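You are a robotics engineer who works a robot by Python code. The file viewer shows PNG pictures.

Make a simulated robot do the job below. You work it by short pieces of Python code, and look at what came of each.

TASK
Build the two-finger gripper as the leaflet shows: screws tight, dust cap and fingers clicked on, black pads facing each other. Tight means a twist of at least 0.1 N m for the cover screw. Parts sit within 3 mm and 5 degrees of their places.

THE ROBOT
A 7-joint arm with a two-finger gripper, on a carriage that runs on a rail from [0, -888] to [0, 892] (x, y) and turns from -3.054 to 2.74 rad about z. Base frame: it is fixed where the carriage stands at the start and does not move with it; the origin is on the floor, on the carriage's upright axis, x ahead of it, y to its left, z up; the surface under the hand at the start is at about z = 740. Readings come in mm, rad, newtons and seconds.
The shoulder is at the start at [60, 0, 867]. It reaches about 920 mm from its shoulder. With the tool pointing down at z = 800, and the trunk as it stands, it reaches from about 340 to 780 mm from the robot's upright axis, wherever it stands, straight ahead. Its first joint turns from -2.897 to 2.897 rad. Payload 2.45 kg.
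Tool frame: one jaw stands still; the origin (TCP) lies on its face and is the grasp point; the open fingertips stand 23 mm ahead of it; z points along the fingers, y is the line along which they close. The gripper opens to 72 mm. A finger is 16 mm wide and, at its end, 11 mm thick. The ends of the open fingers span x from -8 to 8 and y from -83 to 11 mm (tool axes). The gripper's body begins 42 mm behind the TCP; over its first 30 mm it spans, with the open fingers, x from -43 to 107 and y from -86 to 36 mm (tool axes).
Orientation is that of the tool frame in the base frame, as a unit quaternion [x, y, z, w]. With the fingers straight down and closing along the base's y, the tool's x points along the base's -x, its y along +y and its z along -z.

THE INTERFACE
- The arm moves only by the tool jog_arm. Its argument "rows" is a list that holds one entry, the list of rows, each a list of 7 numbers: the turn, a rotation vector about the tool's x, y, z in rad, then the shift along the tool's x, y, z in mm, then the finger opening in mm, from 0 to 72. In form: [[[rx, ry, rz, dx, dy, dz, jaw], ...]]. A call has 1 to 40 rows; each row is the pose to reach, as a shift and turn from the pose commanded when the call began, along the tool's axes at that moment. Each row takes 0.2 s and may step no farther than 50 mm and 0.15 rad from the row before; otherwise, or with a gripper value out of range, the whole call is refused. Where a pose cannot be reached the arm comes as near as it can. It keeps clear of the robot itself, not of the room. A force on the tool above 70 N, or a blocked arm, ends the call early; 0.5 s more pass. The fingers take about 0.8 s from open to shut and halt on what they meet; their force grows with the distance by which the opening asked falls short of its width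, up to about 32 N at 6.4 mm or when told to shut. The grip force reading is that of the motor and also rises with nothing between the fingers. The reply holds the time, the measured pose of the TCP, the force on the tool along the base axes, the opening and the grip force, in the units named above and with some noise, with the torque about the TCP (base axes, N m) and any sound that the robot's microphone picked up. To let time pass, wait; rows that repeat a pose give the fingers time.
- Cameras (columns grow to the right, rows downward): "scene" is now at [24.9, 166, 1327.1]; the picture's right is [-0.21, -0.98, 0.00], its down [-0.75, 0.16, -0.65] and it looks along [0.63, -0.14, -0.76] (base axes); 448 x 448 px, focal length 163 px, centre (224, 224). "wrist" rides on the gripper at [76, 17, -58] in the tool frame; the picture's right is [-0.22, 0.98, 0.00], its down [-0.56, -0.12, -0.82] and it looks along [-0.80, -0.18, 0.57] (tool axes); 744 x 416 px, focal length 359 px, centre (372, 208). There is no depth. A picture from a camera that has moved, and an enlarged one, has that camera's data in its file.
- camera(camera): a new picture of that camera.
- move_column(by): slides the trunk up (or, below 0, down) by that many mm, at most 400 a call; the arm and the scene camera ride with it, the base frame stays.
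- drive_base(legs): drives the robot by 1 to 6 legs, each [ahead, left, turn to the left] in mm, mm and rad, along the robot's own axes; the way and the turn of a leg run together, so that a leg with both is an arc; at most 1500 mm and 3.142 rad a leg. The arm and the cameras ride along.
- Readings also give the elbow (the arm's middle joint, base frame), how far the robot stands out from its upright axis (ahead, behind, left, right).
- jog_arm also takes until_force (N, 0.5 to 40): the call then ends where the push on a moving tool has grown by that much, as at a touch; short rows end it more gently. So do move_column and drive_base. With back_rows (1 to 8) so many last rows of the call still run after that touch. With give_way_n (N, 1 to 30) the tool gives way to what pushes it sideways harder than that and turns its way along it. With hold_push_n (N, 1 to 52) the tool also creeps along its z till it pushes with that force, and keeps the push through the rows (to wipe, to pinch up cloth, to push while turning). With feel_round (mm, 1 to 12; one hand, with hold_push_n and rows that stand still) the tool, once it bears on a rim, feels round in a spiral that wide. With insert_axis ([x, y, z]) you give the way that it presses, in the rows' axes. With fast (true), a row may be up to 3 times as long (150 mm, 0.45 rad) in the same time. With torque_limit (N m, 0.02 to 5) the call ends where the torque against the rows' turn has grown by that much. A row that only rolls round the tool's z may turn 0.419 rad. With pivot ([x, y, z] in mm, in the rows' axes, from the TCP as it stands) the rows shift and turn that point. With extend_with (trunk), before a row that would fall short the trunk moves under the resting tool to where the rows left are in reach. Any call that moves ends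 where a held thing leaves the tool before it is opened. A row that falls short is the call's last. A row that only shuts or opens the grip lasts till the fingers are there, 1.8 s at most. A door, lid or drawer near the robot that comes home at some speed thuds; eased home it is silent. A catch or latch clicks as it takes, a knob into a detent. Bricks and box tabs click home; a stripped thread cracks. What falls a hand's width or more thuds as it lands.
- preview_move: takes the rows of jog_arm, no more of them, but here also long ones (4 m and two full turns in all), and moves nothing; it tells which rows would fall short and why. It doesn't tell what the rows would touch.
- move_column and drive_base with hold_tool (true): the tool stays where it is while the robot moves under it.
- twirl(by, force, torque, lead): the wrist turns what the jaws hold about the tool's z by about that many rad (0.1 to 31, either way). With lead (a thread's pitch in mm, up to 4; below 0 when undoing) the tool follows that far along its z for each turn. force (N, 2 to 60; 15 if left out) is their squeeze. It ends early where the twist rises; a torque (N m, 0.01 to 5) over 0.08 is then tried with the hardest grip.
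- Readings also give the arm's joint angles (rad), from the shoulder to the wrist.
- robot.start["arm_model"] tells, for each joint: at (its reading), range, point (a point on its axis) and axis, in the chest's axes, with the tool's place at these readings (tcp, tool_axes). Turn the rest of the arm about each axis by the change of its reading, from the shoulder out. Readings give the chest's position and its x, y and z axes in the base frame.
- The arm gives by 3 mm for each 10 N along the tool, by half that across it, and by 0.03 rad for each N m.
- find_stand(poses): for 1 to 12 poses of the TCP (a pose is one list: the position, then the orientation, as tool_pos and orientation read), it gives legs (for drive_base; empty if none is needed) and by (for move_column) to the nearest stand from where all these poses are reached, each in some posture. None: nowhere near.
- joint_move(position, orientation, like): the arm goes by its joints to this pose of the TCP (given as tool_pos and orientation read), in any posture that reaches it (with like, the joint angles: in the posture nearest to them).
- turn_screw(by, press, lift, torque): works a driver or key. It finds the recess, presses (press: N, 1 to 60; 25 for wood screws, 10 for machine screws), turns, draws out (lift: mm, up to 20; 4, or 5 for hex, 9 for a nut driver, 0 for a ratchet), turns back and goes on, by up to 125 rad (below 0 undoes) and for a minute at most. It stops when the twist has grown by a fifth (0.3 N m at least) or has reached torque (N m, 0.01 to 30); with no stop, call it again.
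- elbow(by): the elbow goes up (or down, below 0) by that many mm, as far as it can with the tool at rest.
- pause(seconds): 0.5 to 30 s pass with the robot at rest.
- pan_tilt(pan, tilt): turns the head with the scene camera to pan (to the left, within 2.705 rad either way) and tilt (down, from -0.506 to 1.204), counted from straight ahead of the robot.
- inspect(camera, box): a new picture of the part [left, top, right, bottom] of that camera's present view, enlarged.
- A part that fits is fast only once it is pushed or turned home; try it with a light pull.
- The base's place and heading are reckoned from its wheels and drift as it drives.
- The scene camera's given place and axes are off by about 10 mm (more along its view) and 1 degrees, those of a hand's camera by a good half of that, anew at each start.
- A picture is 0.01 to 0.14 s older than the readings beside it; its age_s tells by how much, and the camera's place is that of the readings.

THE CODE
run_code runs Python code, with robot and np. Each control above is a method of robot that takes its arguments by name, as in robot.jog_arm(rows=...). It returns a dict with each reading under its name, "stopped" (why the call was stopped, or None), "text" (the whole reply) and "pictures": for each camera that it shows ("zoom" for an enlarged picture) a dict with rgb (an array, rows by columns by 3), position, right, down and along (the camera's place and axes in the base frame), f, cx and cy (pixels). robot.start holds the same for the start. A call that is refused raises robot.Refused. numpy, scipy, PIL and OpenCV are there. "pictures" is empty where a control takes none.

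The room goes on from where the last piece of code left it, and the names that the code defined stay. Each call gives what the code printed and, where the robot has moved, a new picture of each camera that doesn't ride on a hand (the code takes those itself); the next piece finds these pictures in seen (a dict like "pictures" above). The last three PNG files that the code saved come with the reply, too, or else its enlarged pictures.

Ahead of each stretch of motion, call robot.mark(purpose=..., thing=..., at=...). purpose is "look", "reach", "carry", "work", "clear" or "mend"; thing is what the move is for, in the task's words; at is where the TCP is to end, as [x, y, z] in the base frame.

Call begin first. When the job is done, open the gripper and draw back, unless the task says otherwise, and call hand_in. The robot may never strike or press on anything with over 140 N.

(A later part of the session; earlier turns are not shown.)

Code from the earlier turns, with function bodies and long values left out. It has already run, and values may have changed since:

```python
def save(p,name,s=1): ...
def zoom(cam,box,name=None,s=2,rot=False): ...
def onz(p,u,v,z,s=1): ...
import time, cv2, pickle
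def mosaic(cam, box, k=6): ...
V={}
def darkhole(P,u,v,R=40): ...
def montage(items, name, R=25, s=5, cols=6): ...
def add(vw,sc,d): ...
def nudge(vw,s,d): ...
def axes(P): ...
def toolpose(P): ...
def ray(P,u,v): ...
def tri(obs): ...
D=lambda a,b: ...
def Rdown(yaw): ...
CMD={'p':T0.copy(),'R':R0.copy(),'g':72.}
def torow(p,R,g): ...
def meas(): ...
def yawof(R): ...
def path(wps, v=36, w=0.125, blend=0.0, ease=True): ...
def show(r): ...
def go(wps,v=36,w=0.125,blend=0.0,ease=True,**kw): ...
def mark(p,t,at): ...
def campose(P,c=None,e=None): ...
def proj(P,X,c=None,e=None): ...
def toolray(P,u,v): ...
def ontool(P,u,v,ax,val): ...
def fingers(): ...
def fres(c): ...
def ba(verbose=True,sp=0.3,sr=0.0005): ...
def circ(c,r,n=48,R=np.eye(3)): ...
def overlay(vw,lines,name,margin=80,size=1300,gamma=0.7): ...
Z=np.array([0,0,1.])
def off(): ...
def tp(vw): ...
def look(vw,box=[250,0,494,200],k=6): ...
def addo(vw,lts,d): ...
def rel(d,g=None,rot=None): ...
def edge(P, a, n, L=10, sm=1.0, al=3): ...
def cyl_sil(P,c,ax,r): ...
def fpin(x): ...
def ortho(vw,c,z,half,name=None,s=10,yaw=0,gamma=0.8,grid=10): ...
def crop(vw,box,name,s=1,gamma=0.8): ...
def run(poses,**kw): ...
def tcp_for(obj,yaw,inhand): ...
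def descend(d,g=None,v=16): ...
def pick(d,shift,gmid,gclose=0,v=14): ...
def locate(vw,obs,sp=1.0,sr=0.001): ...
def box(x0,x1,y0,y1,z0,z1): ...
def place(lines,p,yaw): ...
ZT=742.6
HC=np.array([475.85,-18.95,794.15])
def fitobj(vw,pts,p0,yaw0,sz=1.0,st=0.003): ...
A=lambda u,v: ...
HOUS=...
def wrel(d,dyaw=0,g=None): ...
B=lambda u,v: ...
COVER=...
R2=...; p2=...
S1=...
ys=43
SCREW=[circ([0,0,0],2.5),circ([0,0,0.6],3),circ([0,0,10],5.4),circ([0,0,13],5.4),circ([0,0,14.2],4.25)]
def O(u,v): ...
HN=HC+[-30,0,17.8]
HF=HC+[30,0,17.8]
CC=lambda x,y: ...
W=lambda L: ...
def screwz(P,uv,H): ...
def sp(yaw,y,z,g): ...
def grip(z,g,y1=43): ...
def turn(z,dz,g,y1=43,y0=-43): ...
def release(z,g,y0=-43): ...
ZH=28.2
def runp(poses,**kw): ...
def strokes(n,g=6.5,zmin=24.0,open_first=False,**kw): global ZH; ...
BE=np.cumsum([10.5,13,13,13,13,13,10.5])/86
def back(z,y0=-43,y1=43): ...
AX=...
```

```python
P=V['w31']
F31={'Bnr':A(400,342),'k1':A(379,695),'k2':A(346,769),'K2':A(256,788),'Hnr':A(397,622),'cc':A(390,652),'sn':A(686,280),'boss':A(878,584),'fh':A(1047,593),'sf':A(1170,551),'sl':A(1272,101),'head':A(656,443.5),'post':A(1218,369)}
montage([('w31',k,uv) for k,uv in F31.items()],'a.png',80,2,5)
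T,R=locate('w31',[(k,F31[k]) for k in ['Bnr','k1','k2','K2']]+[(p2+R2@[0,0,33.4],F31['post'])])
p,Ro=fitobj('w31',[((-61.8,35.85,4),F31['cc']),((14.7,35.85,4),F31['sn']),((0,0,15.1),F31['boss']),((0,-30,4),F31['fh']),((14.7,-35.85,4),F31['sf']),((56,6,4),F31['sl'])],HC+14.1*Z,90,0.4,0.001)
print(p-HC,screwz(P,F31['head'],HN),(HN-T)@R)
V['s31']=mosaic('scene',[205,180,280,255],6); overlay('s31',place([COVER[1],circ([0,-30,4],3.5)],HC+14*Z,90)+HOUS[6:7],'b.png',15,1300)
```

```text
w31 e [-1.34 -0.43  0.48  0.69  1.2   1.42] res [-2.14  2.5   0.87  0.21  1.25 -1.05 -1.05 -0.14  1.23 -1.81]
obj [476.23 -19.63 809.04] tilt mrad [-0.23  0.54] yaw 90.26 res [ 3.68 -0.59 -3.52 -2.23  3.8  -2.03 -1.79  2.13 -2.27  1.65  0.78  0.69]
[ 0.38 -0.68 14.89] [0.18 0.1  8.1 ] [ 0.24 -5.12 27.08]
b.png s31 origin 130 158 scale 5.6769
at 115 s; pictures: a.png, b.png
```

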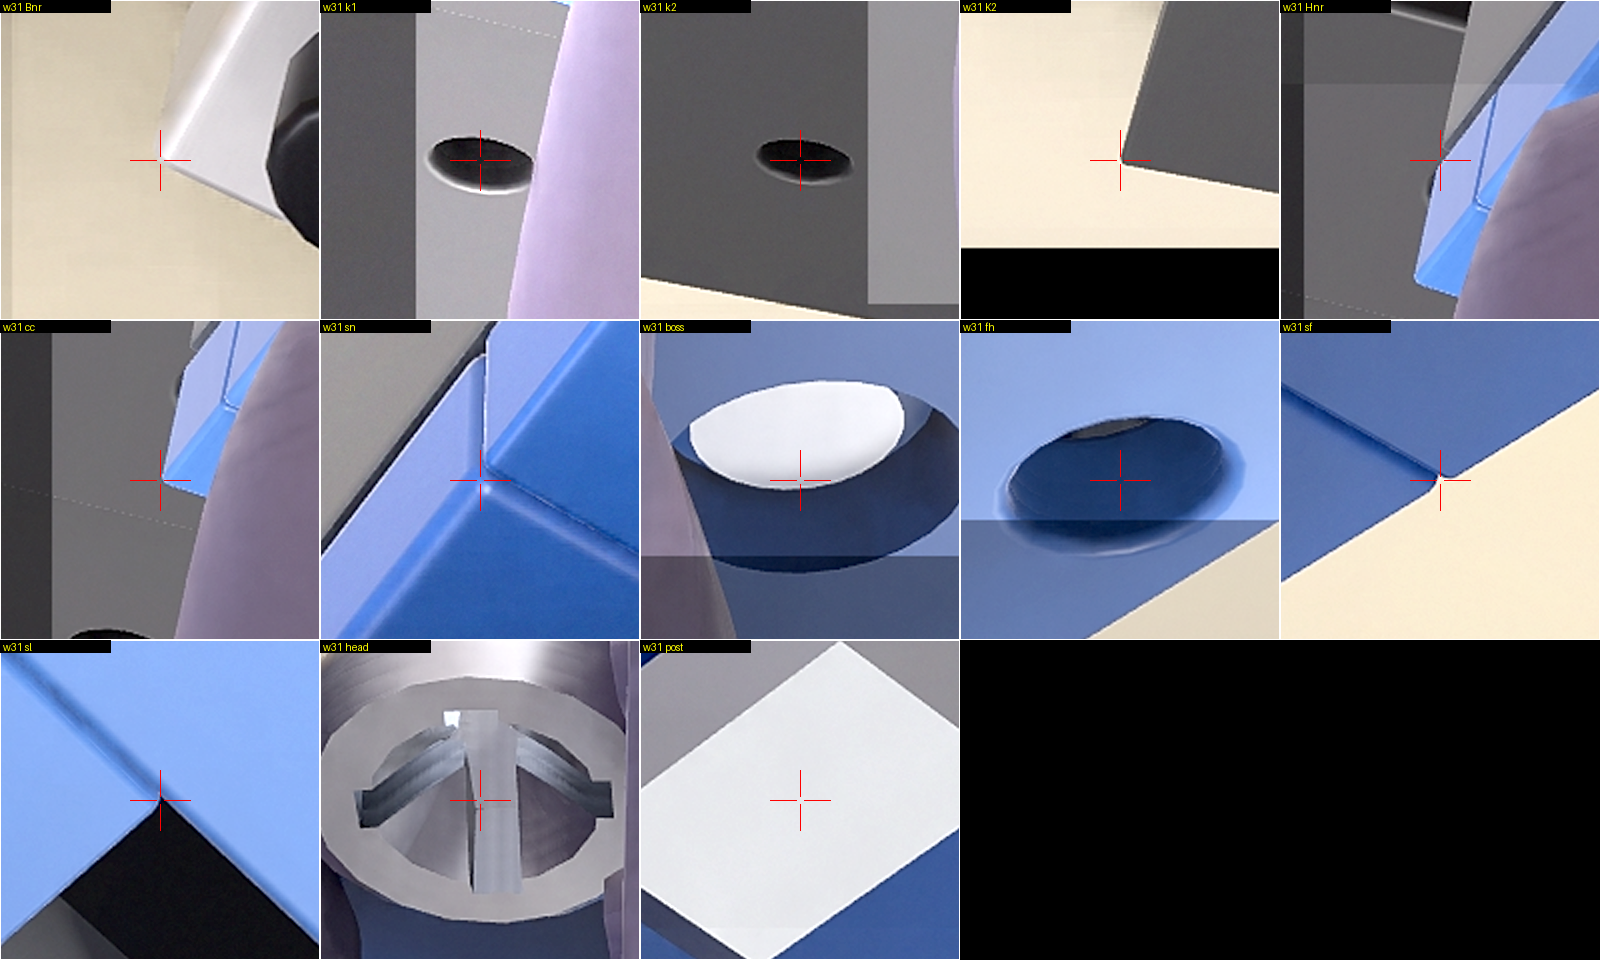

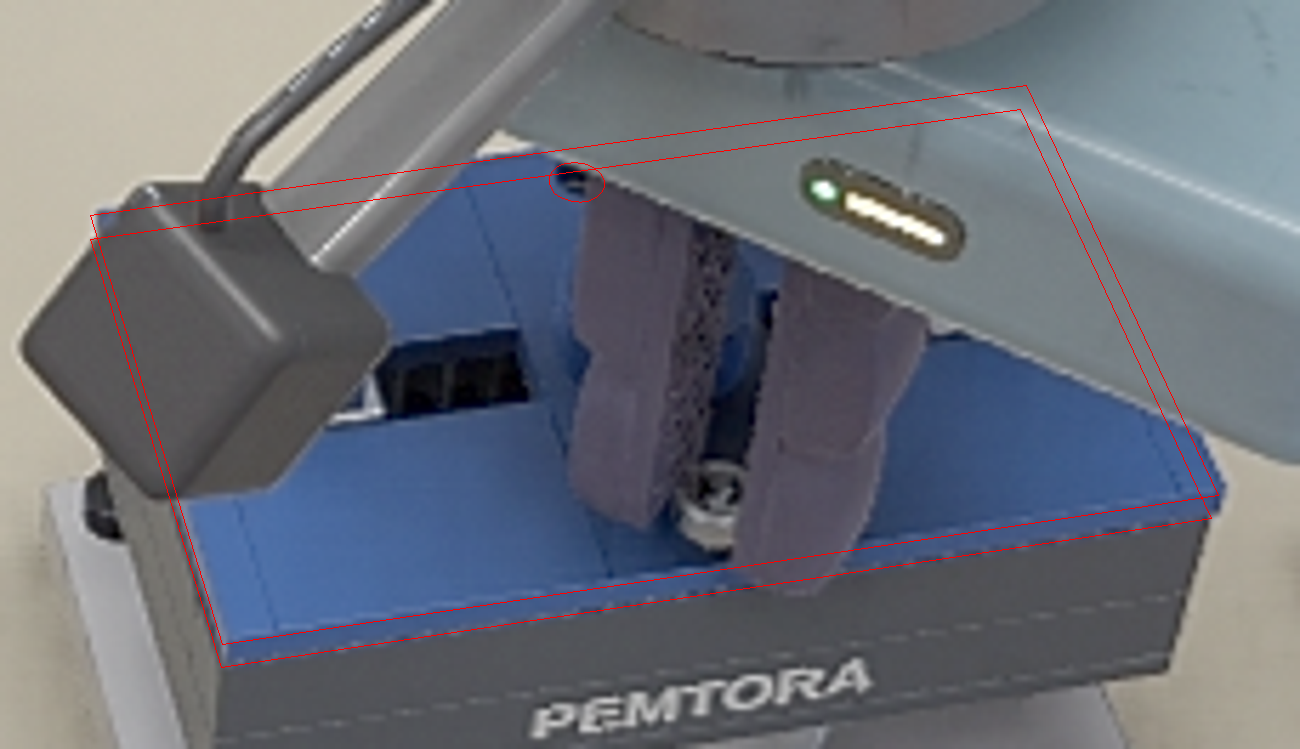

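```python
def track(v0,v1,uv,R=70,S=150):
    g=lambda v,r: cv2.cvtColor(cv2.getRectSubPix(V[v]['rgb'],(2*r+1,2*r+1),(float(uv[0]),float(uv[1]))),cv2.COLOR_RGB2GRAY).astype(np.float32)
    f=lambda a: np.clip(cv2.GaussianBlur(np.log(a+8),(0,0),1.5)-cv2.GaussianBlur(np.log(a+8),(0,0),6),-0.06,0.06)
    m=cv2.matchTemplate(f(g(v1,S)),f(g(v0,R)),cv2.TM_CCOEFF_NORMED); _,mx,_,l=cv2.minMaxLoc(m)
    return np.array(uv)+np.array(l)-(S-R),mx
for i in range(5):
    r=strokes(2,open_first=True,zmin=23.8)
    if r['stopped'] or np.linalg.norm(r['force'])>10 or not 8.5<r['finger_gap']<11.5 or r['moment'][2]>0.1: break
    AX=AX+np.r_[np.array(r['force'][:2])*0.04,0]
look('w32',[130,0,620,270]); save(V['w32'],'a.png',0.5); print(AX-HN,ZH)
F={}
for k in F31: F[k],m=track('w31','w32',F31[k]); print(k,F[k]-F31[k],round(m,2))
```

```text
t=123.8 stop=None meas=[448.93 -15.03 836.88] yaw=-43.15 tilt=[5.38 0.8 ] cmd=[449.6  -15.6  837.75] rd=[448.0, -13.7, 837.1] F=[-1.7, -0.6, 2.8] M=[-0.04, 0.04, 0.0] gap=10.1 gf=18.2
    ["joints allow a turn about the tool's z of: [4.887, -4.189]"]
t=132.3 stop=None meas=[450.15 -15.27 837.87] yaw=-43.45 tilt=[ 4.61 -1.1 ] cmd=[449.53 -15.62 837.27] rd=[448.0, -13.8, 836.8] F=[3.6, -1.3, -0.3] M=[0.0, -0.02, 0.03] gap=9.7 gf=17.8
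    ["joints allow a turn about the tool's z of: [4.887, -4.189]"]
t=140.3 stop=None meas=[449.17 -16.69 835.99] yaw=-43.06 tilt=[ 4.27 -3.08] cmd=[449.67 -15.68 836.79] rd=[447.2, -13.6, 836.0] F=[1.2, -0.7, -0.5] M=[-0.02, -0.03, 0.0] gap=9.7 gf=18.6
    ["joints allow a turn about the tool's z of: [4.887, -4.189]"]
t=148.6 stop=None meas=[449.67 -15.16 836.65] yaw=-43.36 tilt=[3.32 1.41] cmd=[449.72 -15.7  836.31] rd=[447.3, -13.7, 835.5] F=[1.0, -0.2, 0.2] M=[0.0, -0.05, -0.02] gap=9.7 gf=15.1
    ["joints allow a turn about the tool's z of: [4.887, -4.189]"]
t=156.8 stop=None meas=[450.13 -15.25 836.68] yaw=-43.01 tilt=[ 6.2  -4.71] cmd=[449.76 -15.71 835.83] rd=[446.9, -13.6, 836.1] F=[1.8, -2.5, 4.2] M=[-0.05, 0.01, 0.02] gap=9.2 gf=16.0
    ["joints allow a turn about the tool's z of: [4.887, -4.189]"]
[ 0.57 -0.52  0.  ] 23.880000000000027
Bnr [-5.  8.] 0.94
k1 [0. 6.] 0.69
k2 [0. 5.] 0.85
K2 [-5.  4.] 0.97
Hnr [-2. 15.] 0.77
cc [ 0. 14.] 0.73
sn [ 3. 19.] 0.91
boss [ 6. 19.] 0.74
fh [ 6. 15.] 0.7
sf [ 8. 16.] 0.98
sl [17. 19.] 0.96
head [  0. -14.] 0.53
post [15. 25.] 0.95
at 157 s; pictures: scene, a.png
```

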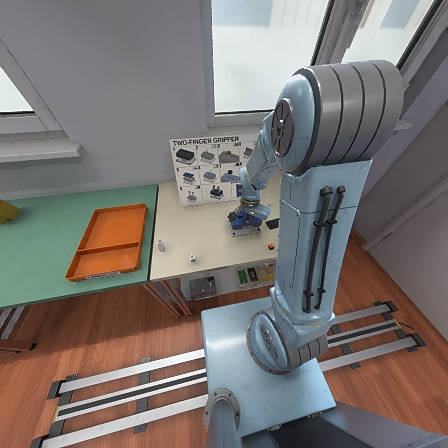

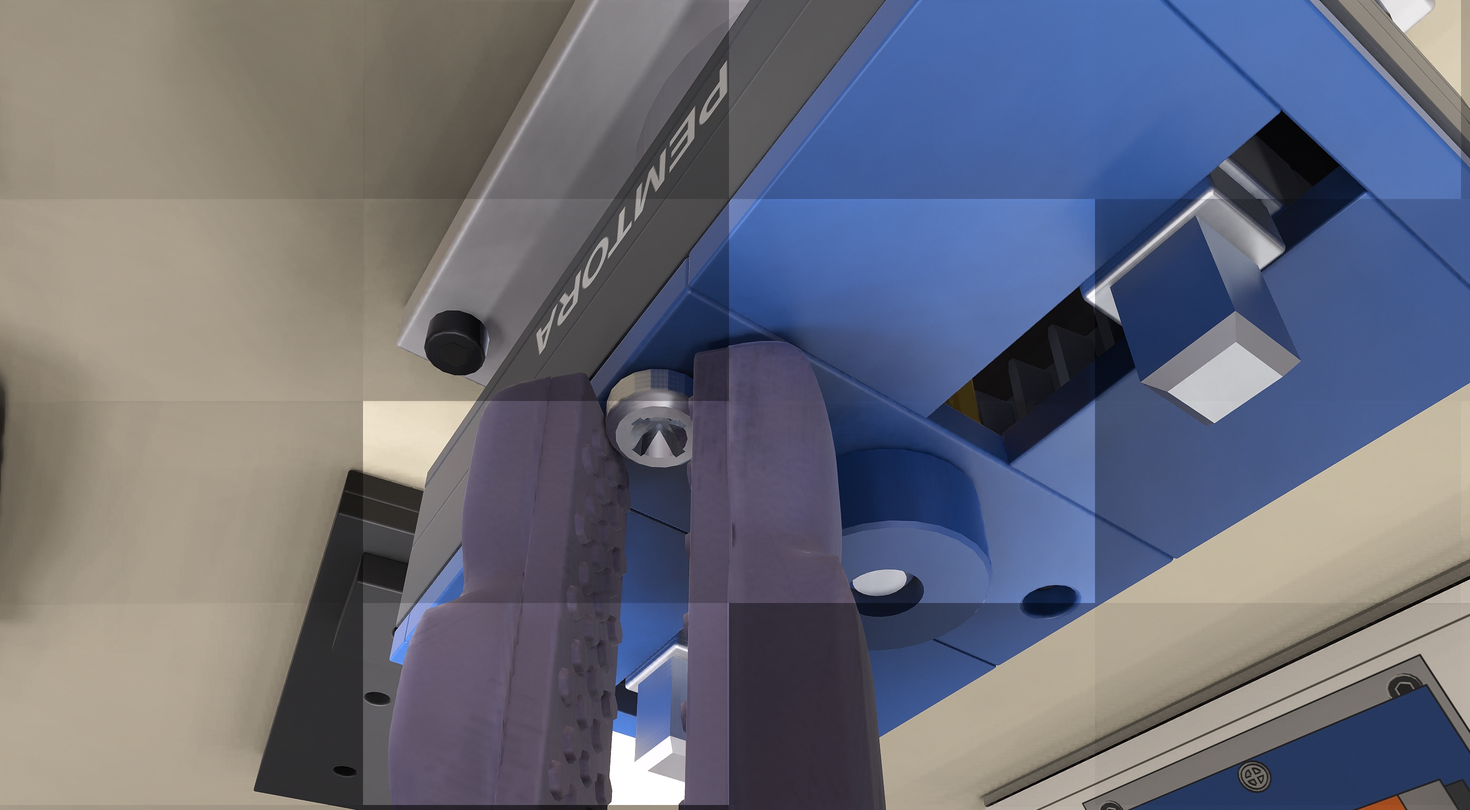

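```python
def near_state(vw,F):
    T,R=locate(vw,[(k,F[k]) for k in ['Bnr','k1','k2','K2']]+[(p2+R2@[0,0,33.4],F['post'])])
    p,Ro=fitobj(vw,[((-61.8,35.85,4),F['cc']),((14.7,35.85,4),F['sn']),((0,0,15.1),F['boss']),((0,-30,4),F['fh']),((14.7,-35.85,4),F['sf']),((56,6,4),F['sl'])],HC+14.1*Z,90,0.4,0.001)
    print('cover',p-HC,'head',screwz(V[vw],F['head'],HN),'HN in tool',(HN-T)@R)
near_state('w32',F)
crop('w32',[950,620,1700,1000],'a.png',2,0.6)
```

```text
w32 e [-0.95 -0.14  0.96  0.01  1.29  0.15] res [-0.39  3.08 -1.28 -0.3  -0.85 -1.57  1.3   0.61  2.1  -2.29]
obj [476.08 -19.58 809.1 ] tilt mrad [ 0.12 -0.06] yaw 90.24 res [ 2.24  0.93 -2.49 -1.35  3.92 -2.17 -1.82  1.06 -2.64  0.01  0.88  0.84]
cover [ 0.23 -0.63 14.95] head [-0.13 -0.08  5.63] HN in tool [ 0.13 -4.84 25.63]
at 157 s; pictures: a.png
```

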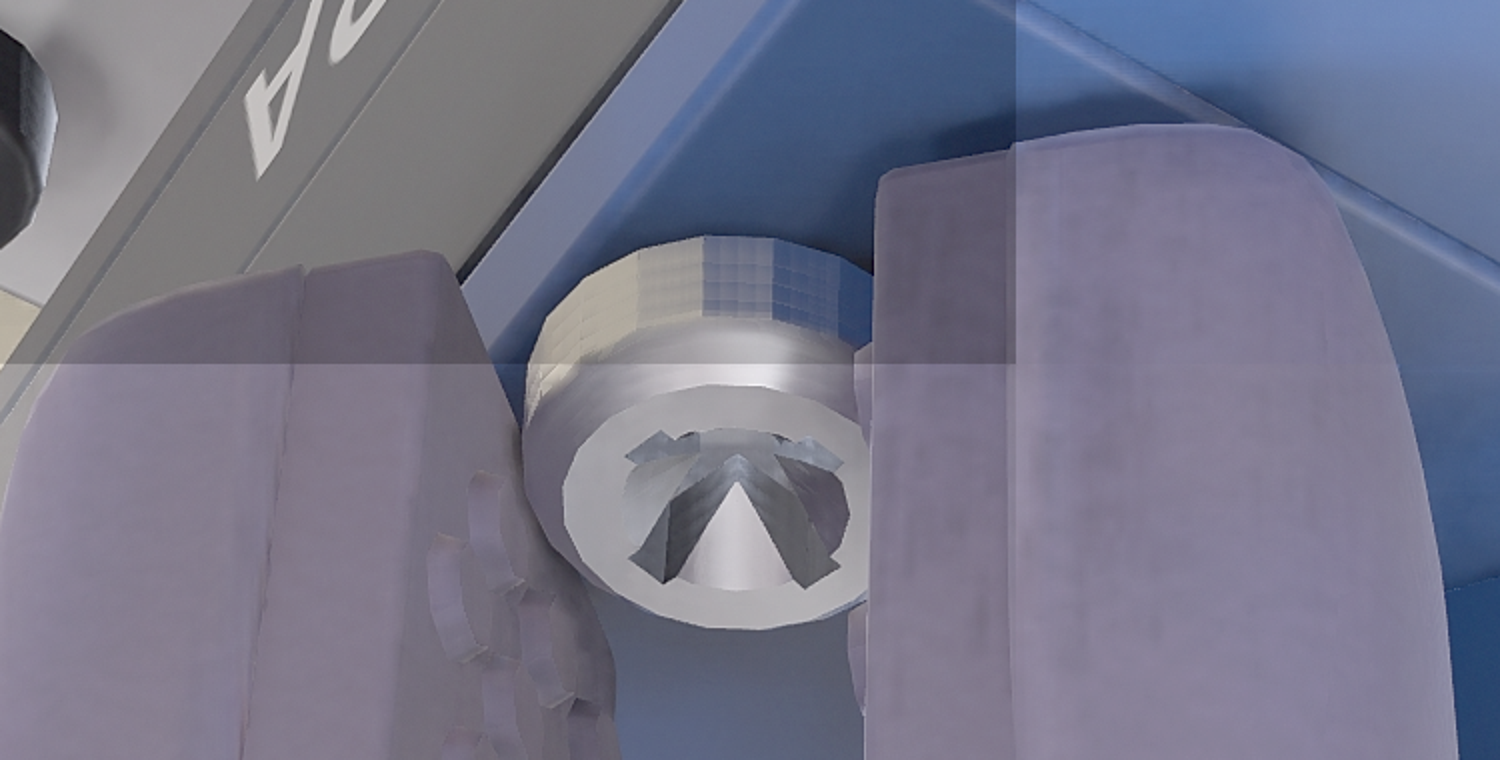

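```python
def twist(r):
    d=CMD['R'][:,1]*4.8; Fv=r.get('mean force',r['force']); return r['moment'][2]+d[0]*Fv[1]-d[1]*Fv[0]
ZH=23.6
for i in range(5):
    r=strokes(1,g=0,open_first=True,zmin=23.4,torque_limit=0.17); print('twist',twist(r))
    if r['stopped'] or np.linalg.norm(r['force'])>12 or not 8<r['finger_gap']<11.5 or twist(r)>0.08: break
look('w33',[130,0,620,270]); 
F={k:track('w31','w33',F31[k])[0] for k in F31}; near_state('w33',F)
crop('w33',[950,620,1700,1000],'a.png',2,0.6)
```

```text
t=161.4 stop=None meas=[449.96 -14.93 834.82] yaw=-43.00 tilt=[ 1.3  -1.01] cmd=[449.83 -15.81 835.35] rd=[448.7, -13.7, 833.9] F=[-1.3, -0.2, 2.9] M=[-0.03, -0.02, 0.02] gap=9.4 gf=31.6
    ["joints allow a turn about the tool's z of: [4.887, -4.189]"]
twist 3.9289286724436256
w33 e [-0.82 -0.42  1.02 -1.36  1.05  0.43] res [ 0.61  3.38 -2.47 -0.05 -2.45 -1.77  3.09  0.87  2.3  -3.54]
obj [476.81 -19.98 808.87] tilt mrad [-0.43  0.46] yaw 90.06 res [ 5.24 -0.67 -3.32 -1.88  1.43 -0.44 -2.75  2.03 -2.59  0.68  2.21  0.13]
cover [ 0.96 -1.03 14.72] head [-0.12 -0.07  5.27] HN in tool [ 0.01 -4.78 23.94]
at 161 s; pictures: scene, a.png
```

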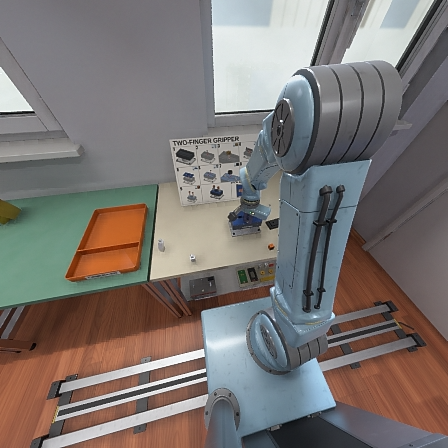

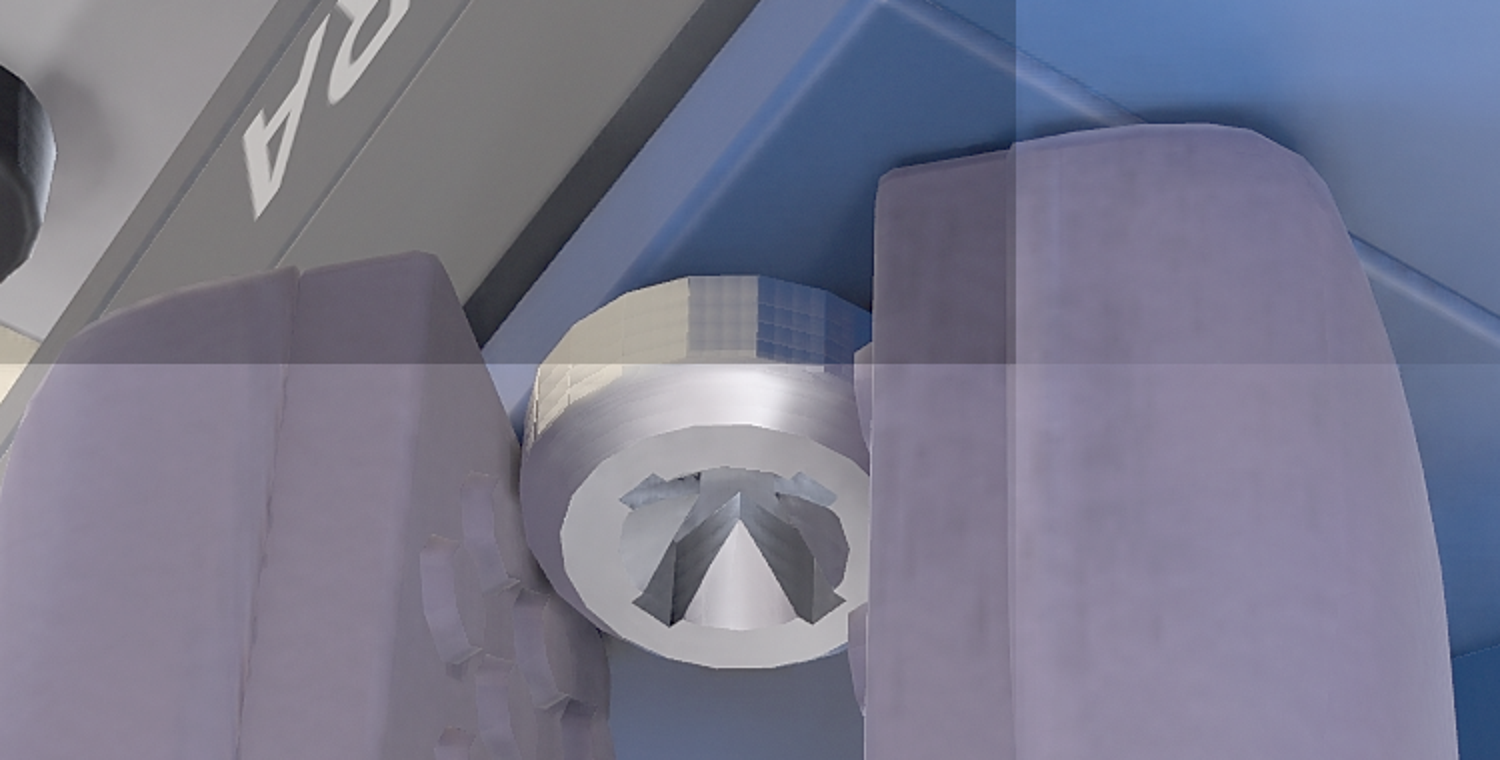

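```python
def twist(r):
    d=CMD['R'][:,1]*0.0048; Fv=r.get('mean force',r['force']); return round(r['moment'][2]+d[0]*Fv[1]-d[1]*Fv[0],3)
AXN=AX.copy(); OFF=np.array([-0.4,0.4,0.2])
mark('clear','cover screw',CMD['p']+30*Z)
run([rel([0,0,-1.3],0),rel([0,0,-1.3],13.5),rel([0,2.2,-4],17),rel([0,2.5,-14],18),rel([0,2.5,-30],19)])
sc=np.array([S1[0]-1.0,S1[1]+0.9,ZT])
mark('reach','second cover screw',tcp_for(sc,ys,[0,-5.3,32]))
hov=tcp_for(sc,ys,[0,-9,50])
r=go([([530,-120,858],15,21),(hov+[-4,5,22]-OFF,ys,21),(hov-OFF,ys,21,16)],blend=0.9)
look('w34',[250,0,494,200])
lts=overlay('w34',place(SCREW,sc,0),'b.png',120,1100)
```

```text
t=162.7 stop=None meas=[451.27 -13.19 865.28] yaw=-42.97 tilt=[ 2.58 -2.54] cmd=[451.54 -13.98 865.35] rd=[449.3, -11.5, 863.4] F=[1.1, 0.2, 0.0] M=[0.02, 0.01, -0.01] gap=17.7 gf=0.1
    ["joints allow a turn about the tool's z of: [4.887, -3.665]"]
t=166.3 stop=None meas=[ 573.48 -171.81  792.29] yaw=43.22 tilt=[-2.54  3.99] cmd=[ 571.66 -173.76  792.4 ] rd=[571.3, -171.1, 789.5] F=[1.0, 0.3, -0.1] M=[0.03, -0.01, 0.04] gap=20.1 gf=0.0
    ["joints allow a turn about the tool's z of: [6.283, -2.094]"]
b.png w34 origin 303 326 scale 1.753
at 166 s; pictures: scene, b.png
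```

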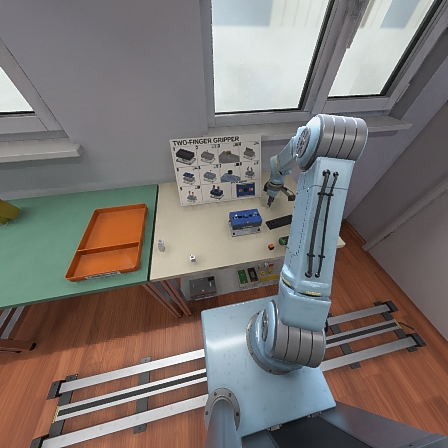

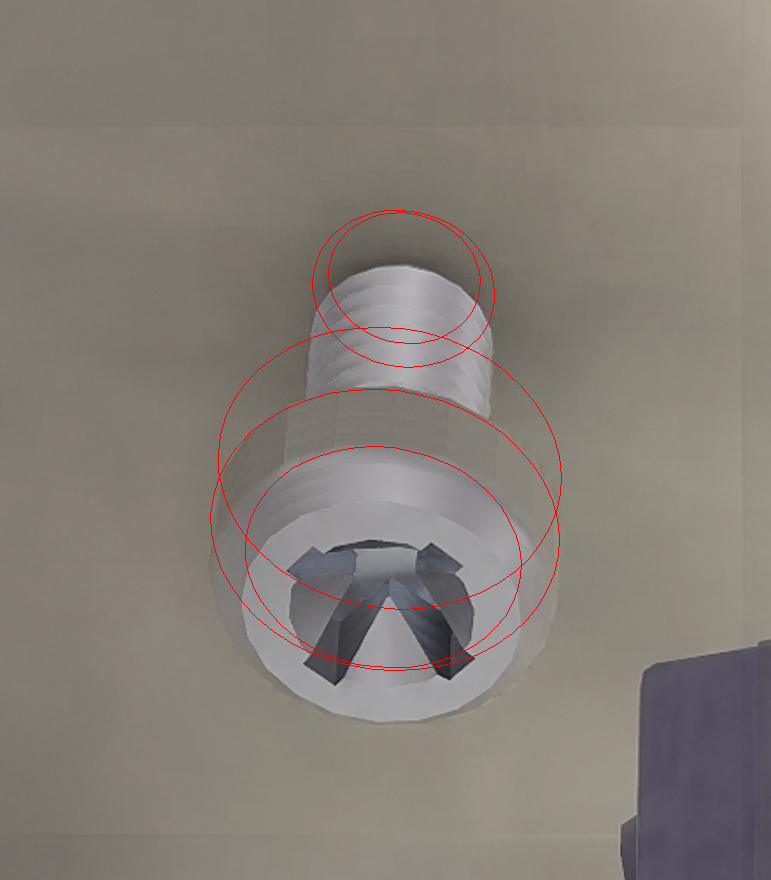

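```python
q=ontool(V['w34'],*O(380.5,612),2,48.4-14.2); print(q)
r=run(descend([q[0],q[1]+7.2,48.4-32.2],v=9))
look('w35',[250,0,494,200]); T,R=tp('w35')
lts=overlay('w35',place(SCREW,W([0,-7.2,32.2]),0),'b.png',160,1100)
```

```text
[ 1.83 -9.08 34.2 ]
t=167.4 stop=None meas=[ 573.35 -174.33  776.39] yaw=43.17 tilt=[-1.85  2.96] cmd=[ 571.61 -176.39  776.2 ] rd=[570.7, -173.7, 775.2] F=[0.3, 0.0, -0.8] M=[-0.04, -0.01, -0.02] gap=20.1 gf=0.0
    ["joints allow a turn about the tool's z of: [6.283, -2.269]"]
b.png w35 origin 284 523 scale 1.457
at 167 s; pictures: scene, b.png
```

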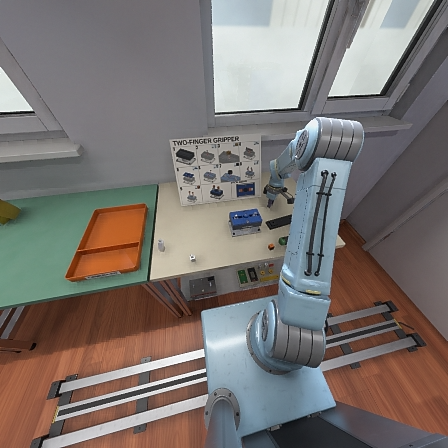

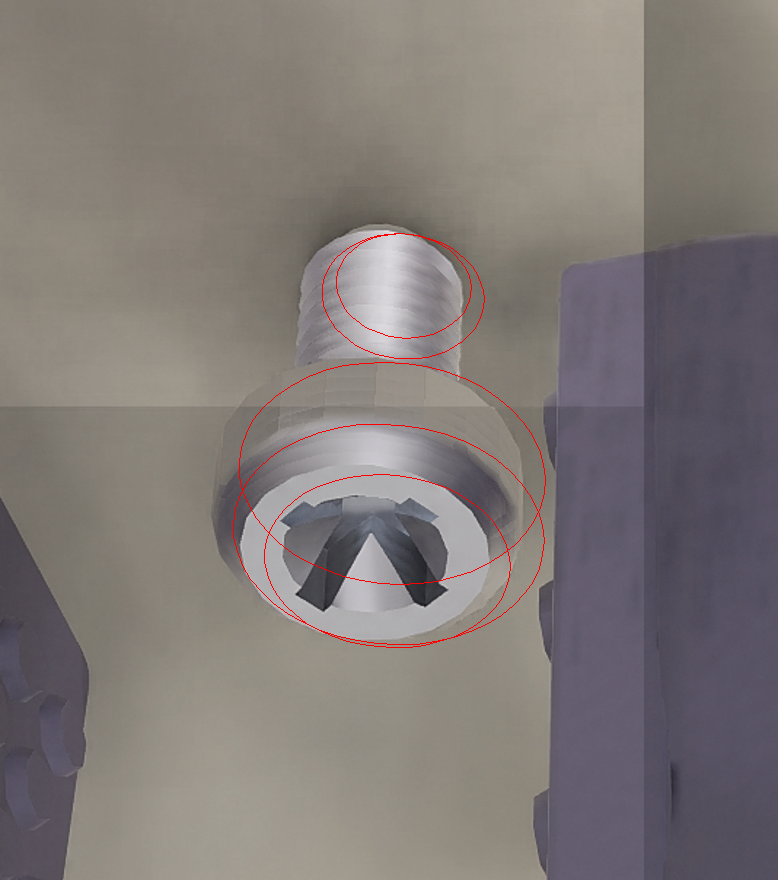

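```python
q=ontool(V['w35'],*O(365,552),2,18.0); print(q)
sh=[q[0],q[1]+5.3,0.2]
r=run([rel(sh,16),rel(sh,0)])
look('w36',[300,60,424,200]); save(V['w36'],'b.png',1.0)
if 9<r['finger_gap']<11:
    mark('carry','second cover screw',tcp_for(HF-4*Z,ys,[0,-4.6,32]))
    hov=tcp_for(HF+[0.7,-0.7,8],ys,[0,-4.6,32]); p0=CMD['p'].copy()
    r=go([(p0+25*Z,None,None,20),(p0+[-22,45,88],None,None),(hov+[3,-8,20]-OFF,None,None),(hov-OFF,None,None,14)],blend=0.8)
    look('w37',[130,0,620,270]); save(V['w37'],'a.png',0.5)
```

```text
[ 0.72 -7.75 18.  ]
t=168.1 stop=None meas=[ 573.03 -176.94  777.03] yaw=43.14 tilt=[0.91 1.74] cmd=[ 572.75 -178.67  776.  ] rd=[571.7, -175.7, 776.4] F=[0.5, 0.4, 3.2] M=[0.0, -0.02, -0.03] gap=9.1 gf=31.8
    ["joints allow a turn about the tool's z of: [6.283, -2.269]"]
t=170.5 stop=None meas=[503.87 -15.12 851.96] yaw=43.30 tilt=[-3.44  2.21] cmd=[503.81 -16.69 851.75] rd=[501.9, -14.2, 850.7] F=[-0.4, 0.3, 0.4] M=[0.02, 0.01, -0.08] gap=9.1 gf=31.5
    ["joints allow a turn about the tool's z of: [6.283, -2.618]"]
at 171 s; pictures: scene, b.png, a.png
```

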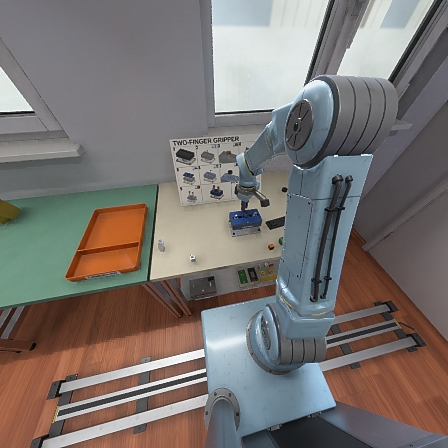

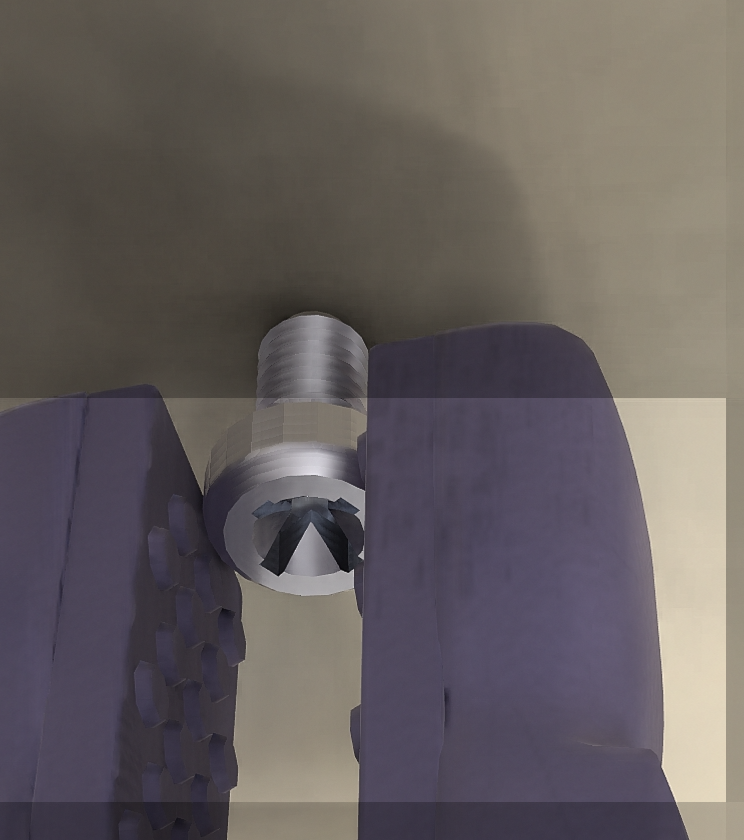

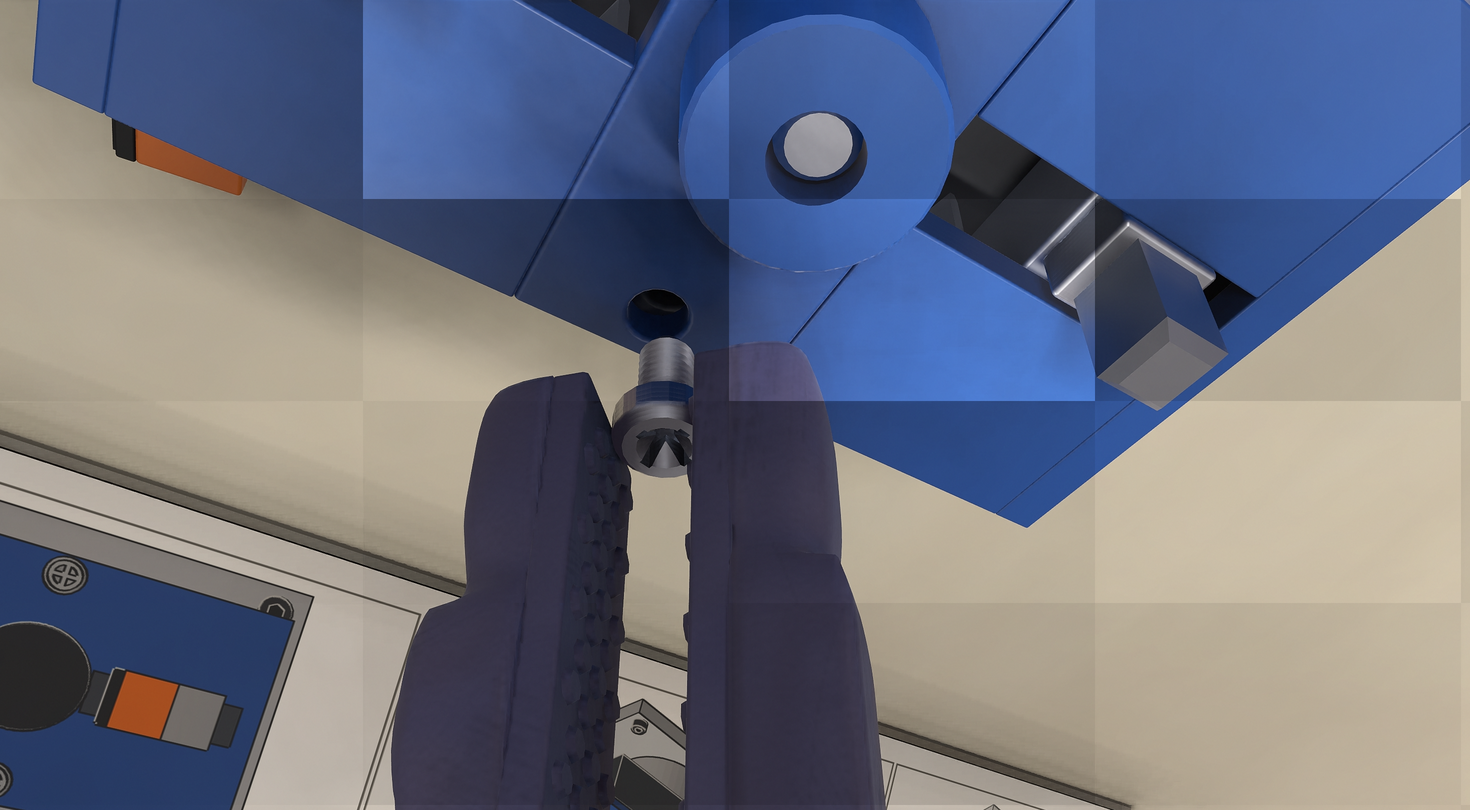

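```python
P=V['w37']; T,R=tp('w37')
p,Ro=fitobj('w37',[((-61.8,-35.85,4),A(32,81)),((61.8,-35.85,4),A(1027,528)),((0,0,15.1),A(816.5,158)),((0,-30,4),A(658,315)),((56,6,4),A(1255,299))],HC+14.5*Z,90,3,0.001)
ch=(p+Ro@[0,-30,4]-T)@R; print('cover',p-HC,'cover hole in tool',ch)
print('post',onz(P,*A(1165,376),p[2]-14.7+33.4)-p2)
q=ontool(P,*A(663.5,447.5),2,18.7); print('screw top',q)
lts=overlay('w37',place(SCREW,W(q+[0,0,14.2]),0)+place([circ([0,-30,4],3.5),circ([0,-30,0],3.5)],p,Ro),'a.png',60,1200,0.45)
V['s37']=mosaic('scene',[205,180,280,255],6); overlay('s37',place([COVER[1],circ([0,-30,4],3.5)],HC+14.2*Z,90)+HOUS[6:7],'b.png',15,1300)
```

```text
obj [477.75 -19.   808.51] tilt mrad [-0.1 -0.2] yaw 90.07 res [ 0.68 -0.78 -0.73 -1.24 -0.49  0.49 -1.16  1.35  1.53 -0.03]
cover [ 1.9  -0.05 14.36] cover hole in tool [-0.22 -5.63 39.42]
post [ 0.81  1.17 33.06]
screw top [-0.27 -4.27 18.7 ]
a.png w37 origin 1162 473 scale 1.7811
b.png s37 origin 131 157 scale 5.7018
at 171 s; pictures: a.png, b.png
```

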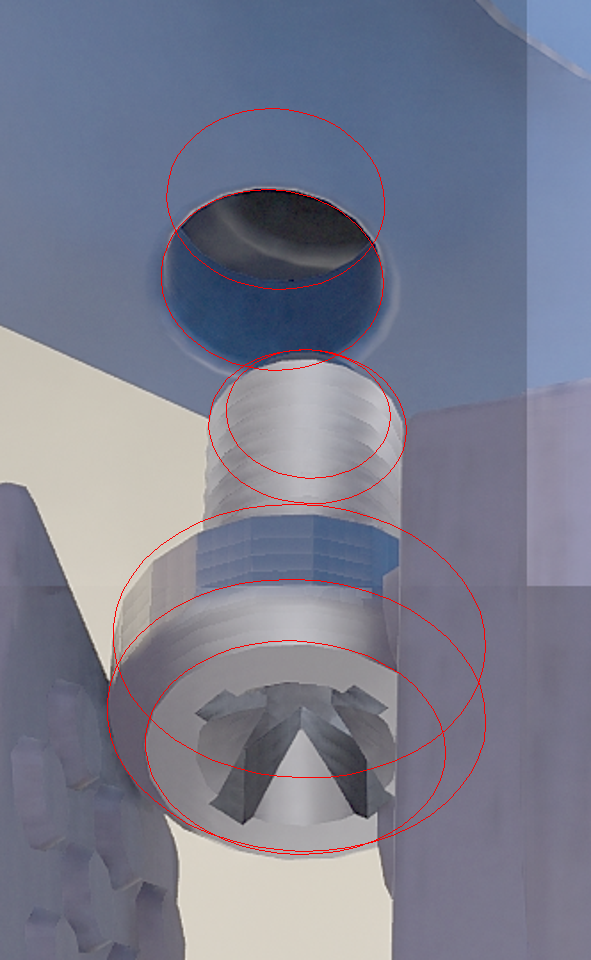

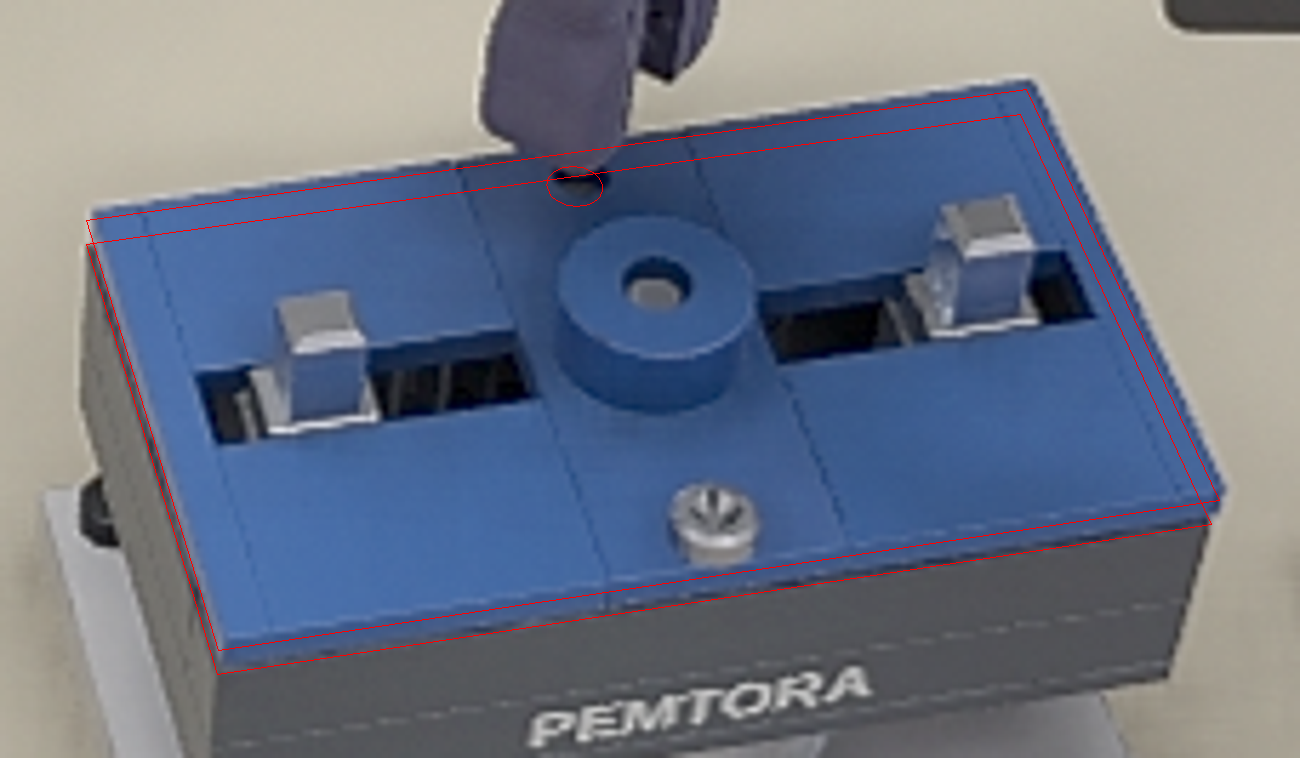

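```python
r=run([rel([0.2,-1.2,z]) for z in [1.2,3,5,6.8,8.4]]+[rel([0.3,-0.2,8.9]),rel([0.4,0.8,9.1])],until_force=4)
look('w38',[130,0,620,270]); save(V['w38'],'a.png',0.5)
```

```text
t=172.1 stop=None meas=[503.76 -15.62 843.21] yaw=43.22 tilt=[-1.15  2.08] cmd=[502.97 -16.37 842.65] rd=[501.0, -13.5, 840.8] F=[-1.3, 0.8, -0.1] M=[-0.01, -0.01, 0.03] gap=9.1 gf=31.7
    ["joints allow a turn about the tool's z of: [6.283, -2.618]"]
at 172 s; pictures: scene, a.png
```

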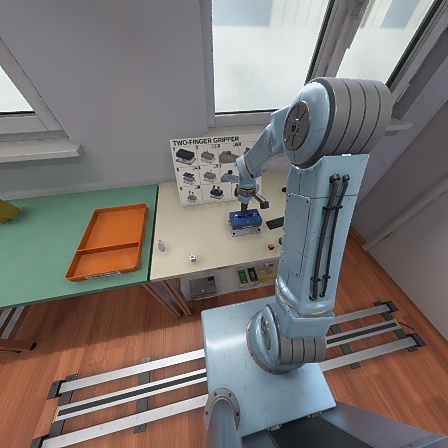

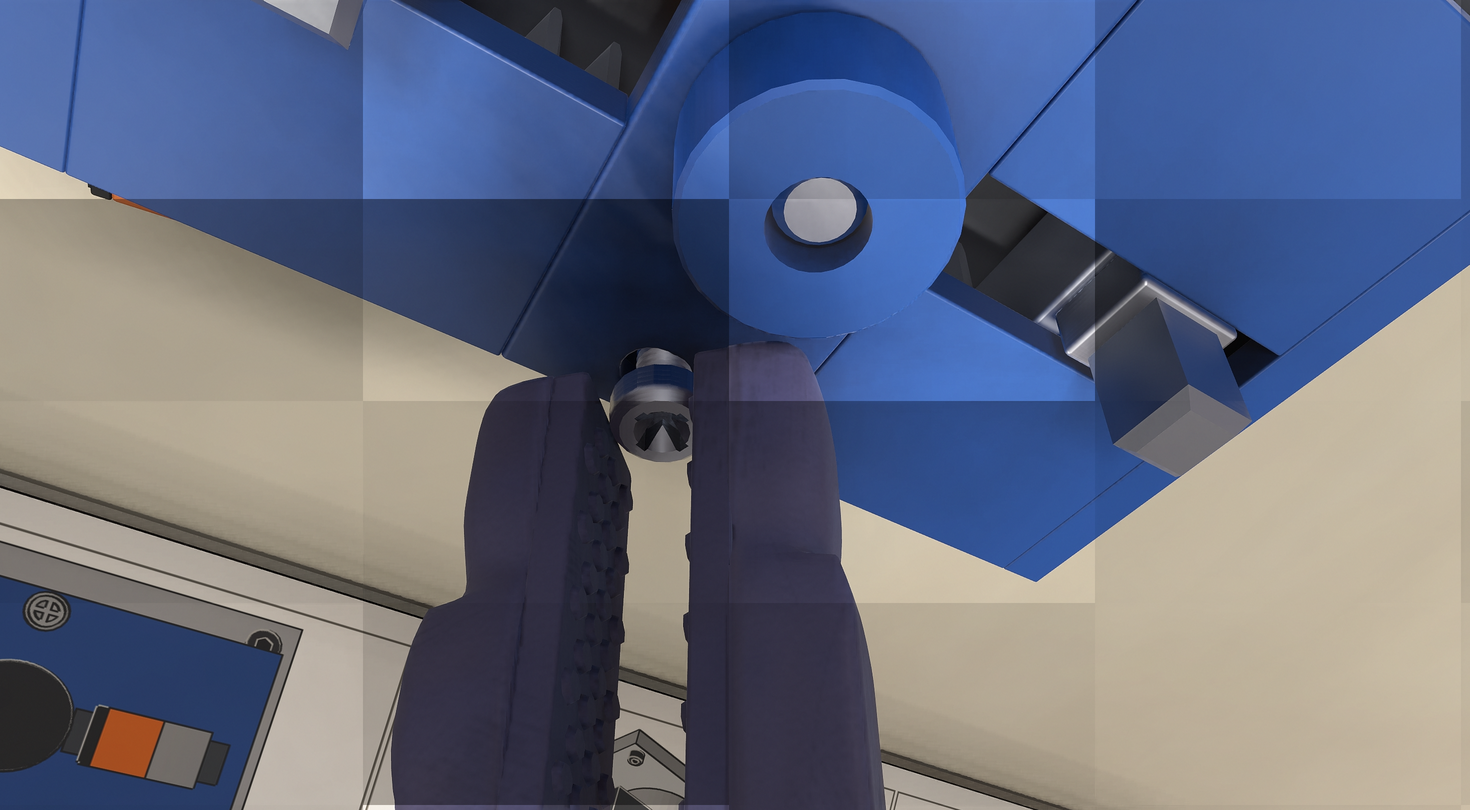

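```python
P=V['w38']; T,R=tp('w38')
F38={'c':A(1036,582),'boss':A(818.5,224.5),'s1':A(65,173),'s2':A(501,356),'sl':A(1280,356),'post':A(1185,443),'head':A(661.5,432)}
def far_state(vw,F):
    P=V[vw]; P['e']=np.zeros(6); T,R=tp(vw)
    p,Ro=fitobj(vw,[((-56,-35.85,4),F['s1']),((-14.7,-35.85,4),F['s2']),((61.8,-35.85,4),F['c']),((0,0,15.1),F['boss']),((56,6,4),F['sl'])],HC+14.5*Z,90,3,0.001)
    e=onz(P,*F['post'],p[2]-14.7+33.4)-(p2+33.4*Z); P['e']=np.r_[-e,0,0,0]; T,R=tp(vw)
    print('e',-e,'cover',p-e-HC,'head',screwz(P,F['head'],HF),'HF in tool',(HF-T)@R,'true-cmd',T-CMD['p'])
far_state('w38',F38)
lts=overlay('w38',place(SCREW,HF-3.3*Z,0)[2:]+[circ(HF+0.9*Z,3)],'a.png',60,1200,0.45)
```

```text
obj [477.95 -19.77 809.27] tilt mrad [ 0.07 -0.4 ] yaw 90.15 res [-1.36 -1.51  2.67  0.51  2.15 -2.19 -1.42  1.6  -0.92  0.91]
e [-0.91 -0.28 -0.42] cover [ 1.19 -1.1  14.7 ] head [ 0.07 -0.15 10.12] HF in tool [-0.09 -4.35 30.83] true-cmd [-0.13  0.47  0.14]
a.png w38 origin 1160 636 scale 2.6891
at 172 s; pictures: a.png
```

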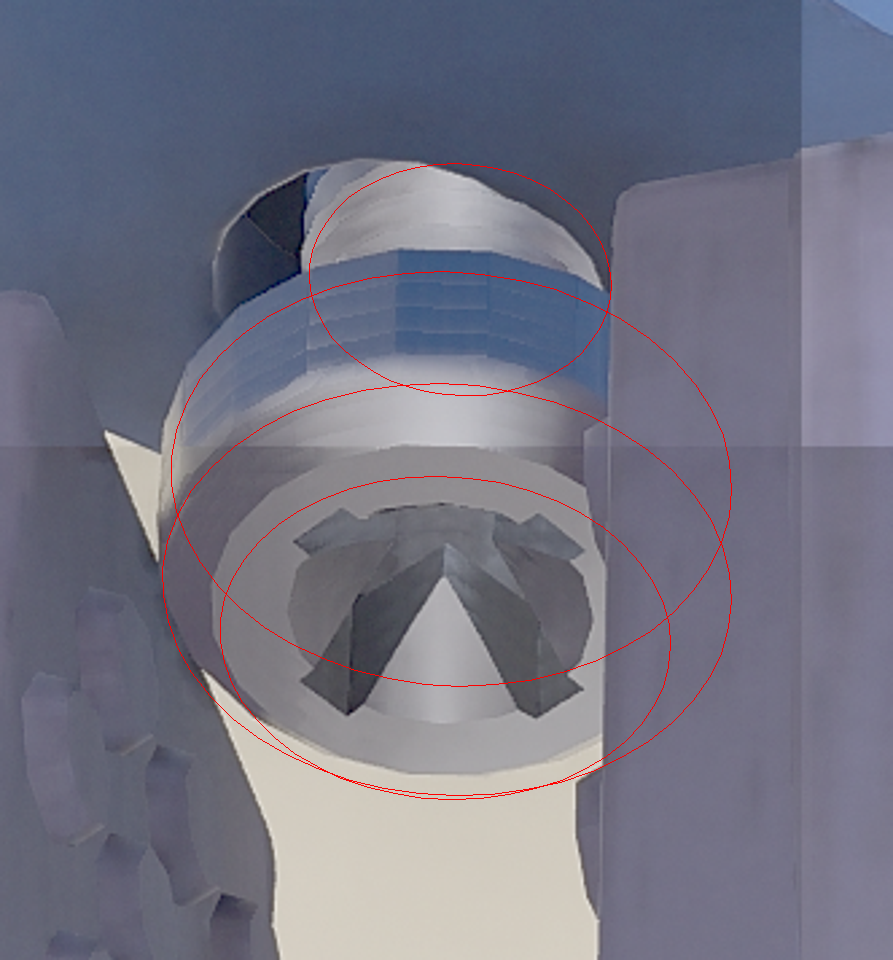

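```python
mark('work','second cover screw',tcp_for(HF,-43,[0,-4.8,24]))
AX=HF+[0.1,-0.4,0]; ZH=28.4
r=run(turn(30.7,0.24,0)+release(30.46,0)+[sp(-43,7.7,ZH+0.3,17)]+back(ZH)[1:]+grip(ZH,6.5)+turn(ZH,0.24,6.5)); ZH-=0.24
look('w39',[130,0,620,270]); save(V['w39'],'a.png',0.5)
```

```text
t=177.7 stop=None meas=[508.3  -14.85 842.06] yaw=-43.22 tilt=[ 0.94 -0.37] cmd=[509.36 -15.69 840.11] rd=[508.8, -13.5, 840.8] F=[0.0, 0.5, 3.2] M=[-0.01, 0.04, 0.02] gap=9.1 gf=17.6
    ["joints allow a turn about the tool's z of: [4.712, -4.189]"]
at 178 s; pictures: scene, a.png
```

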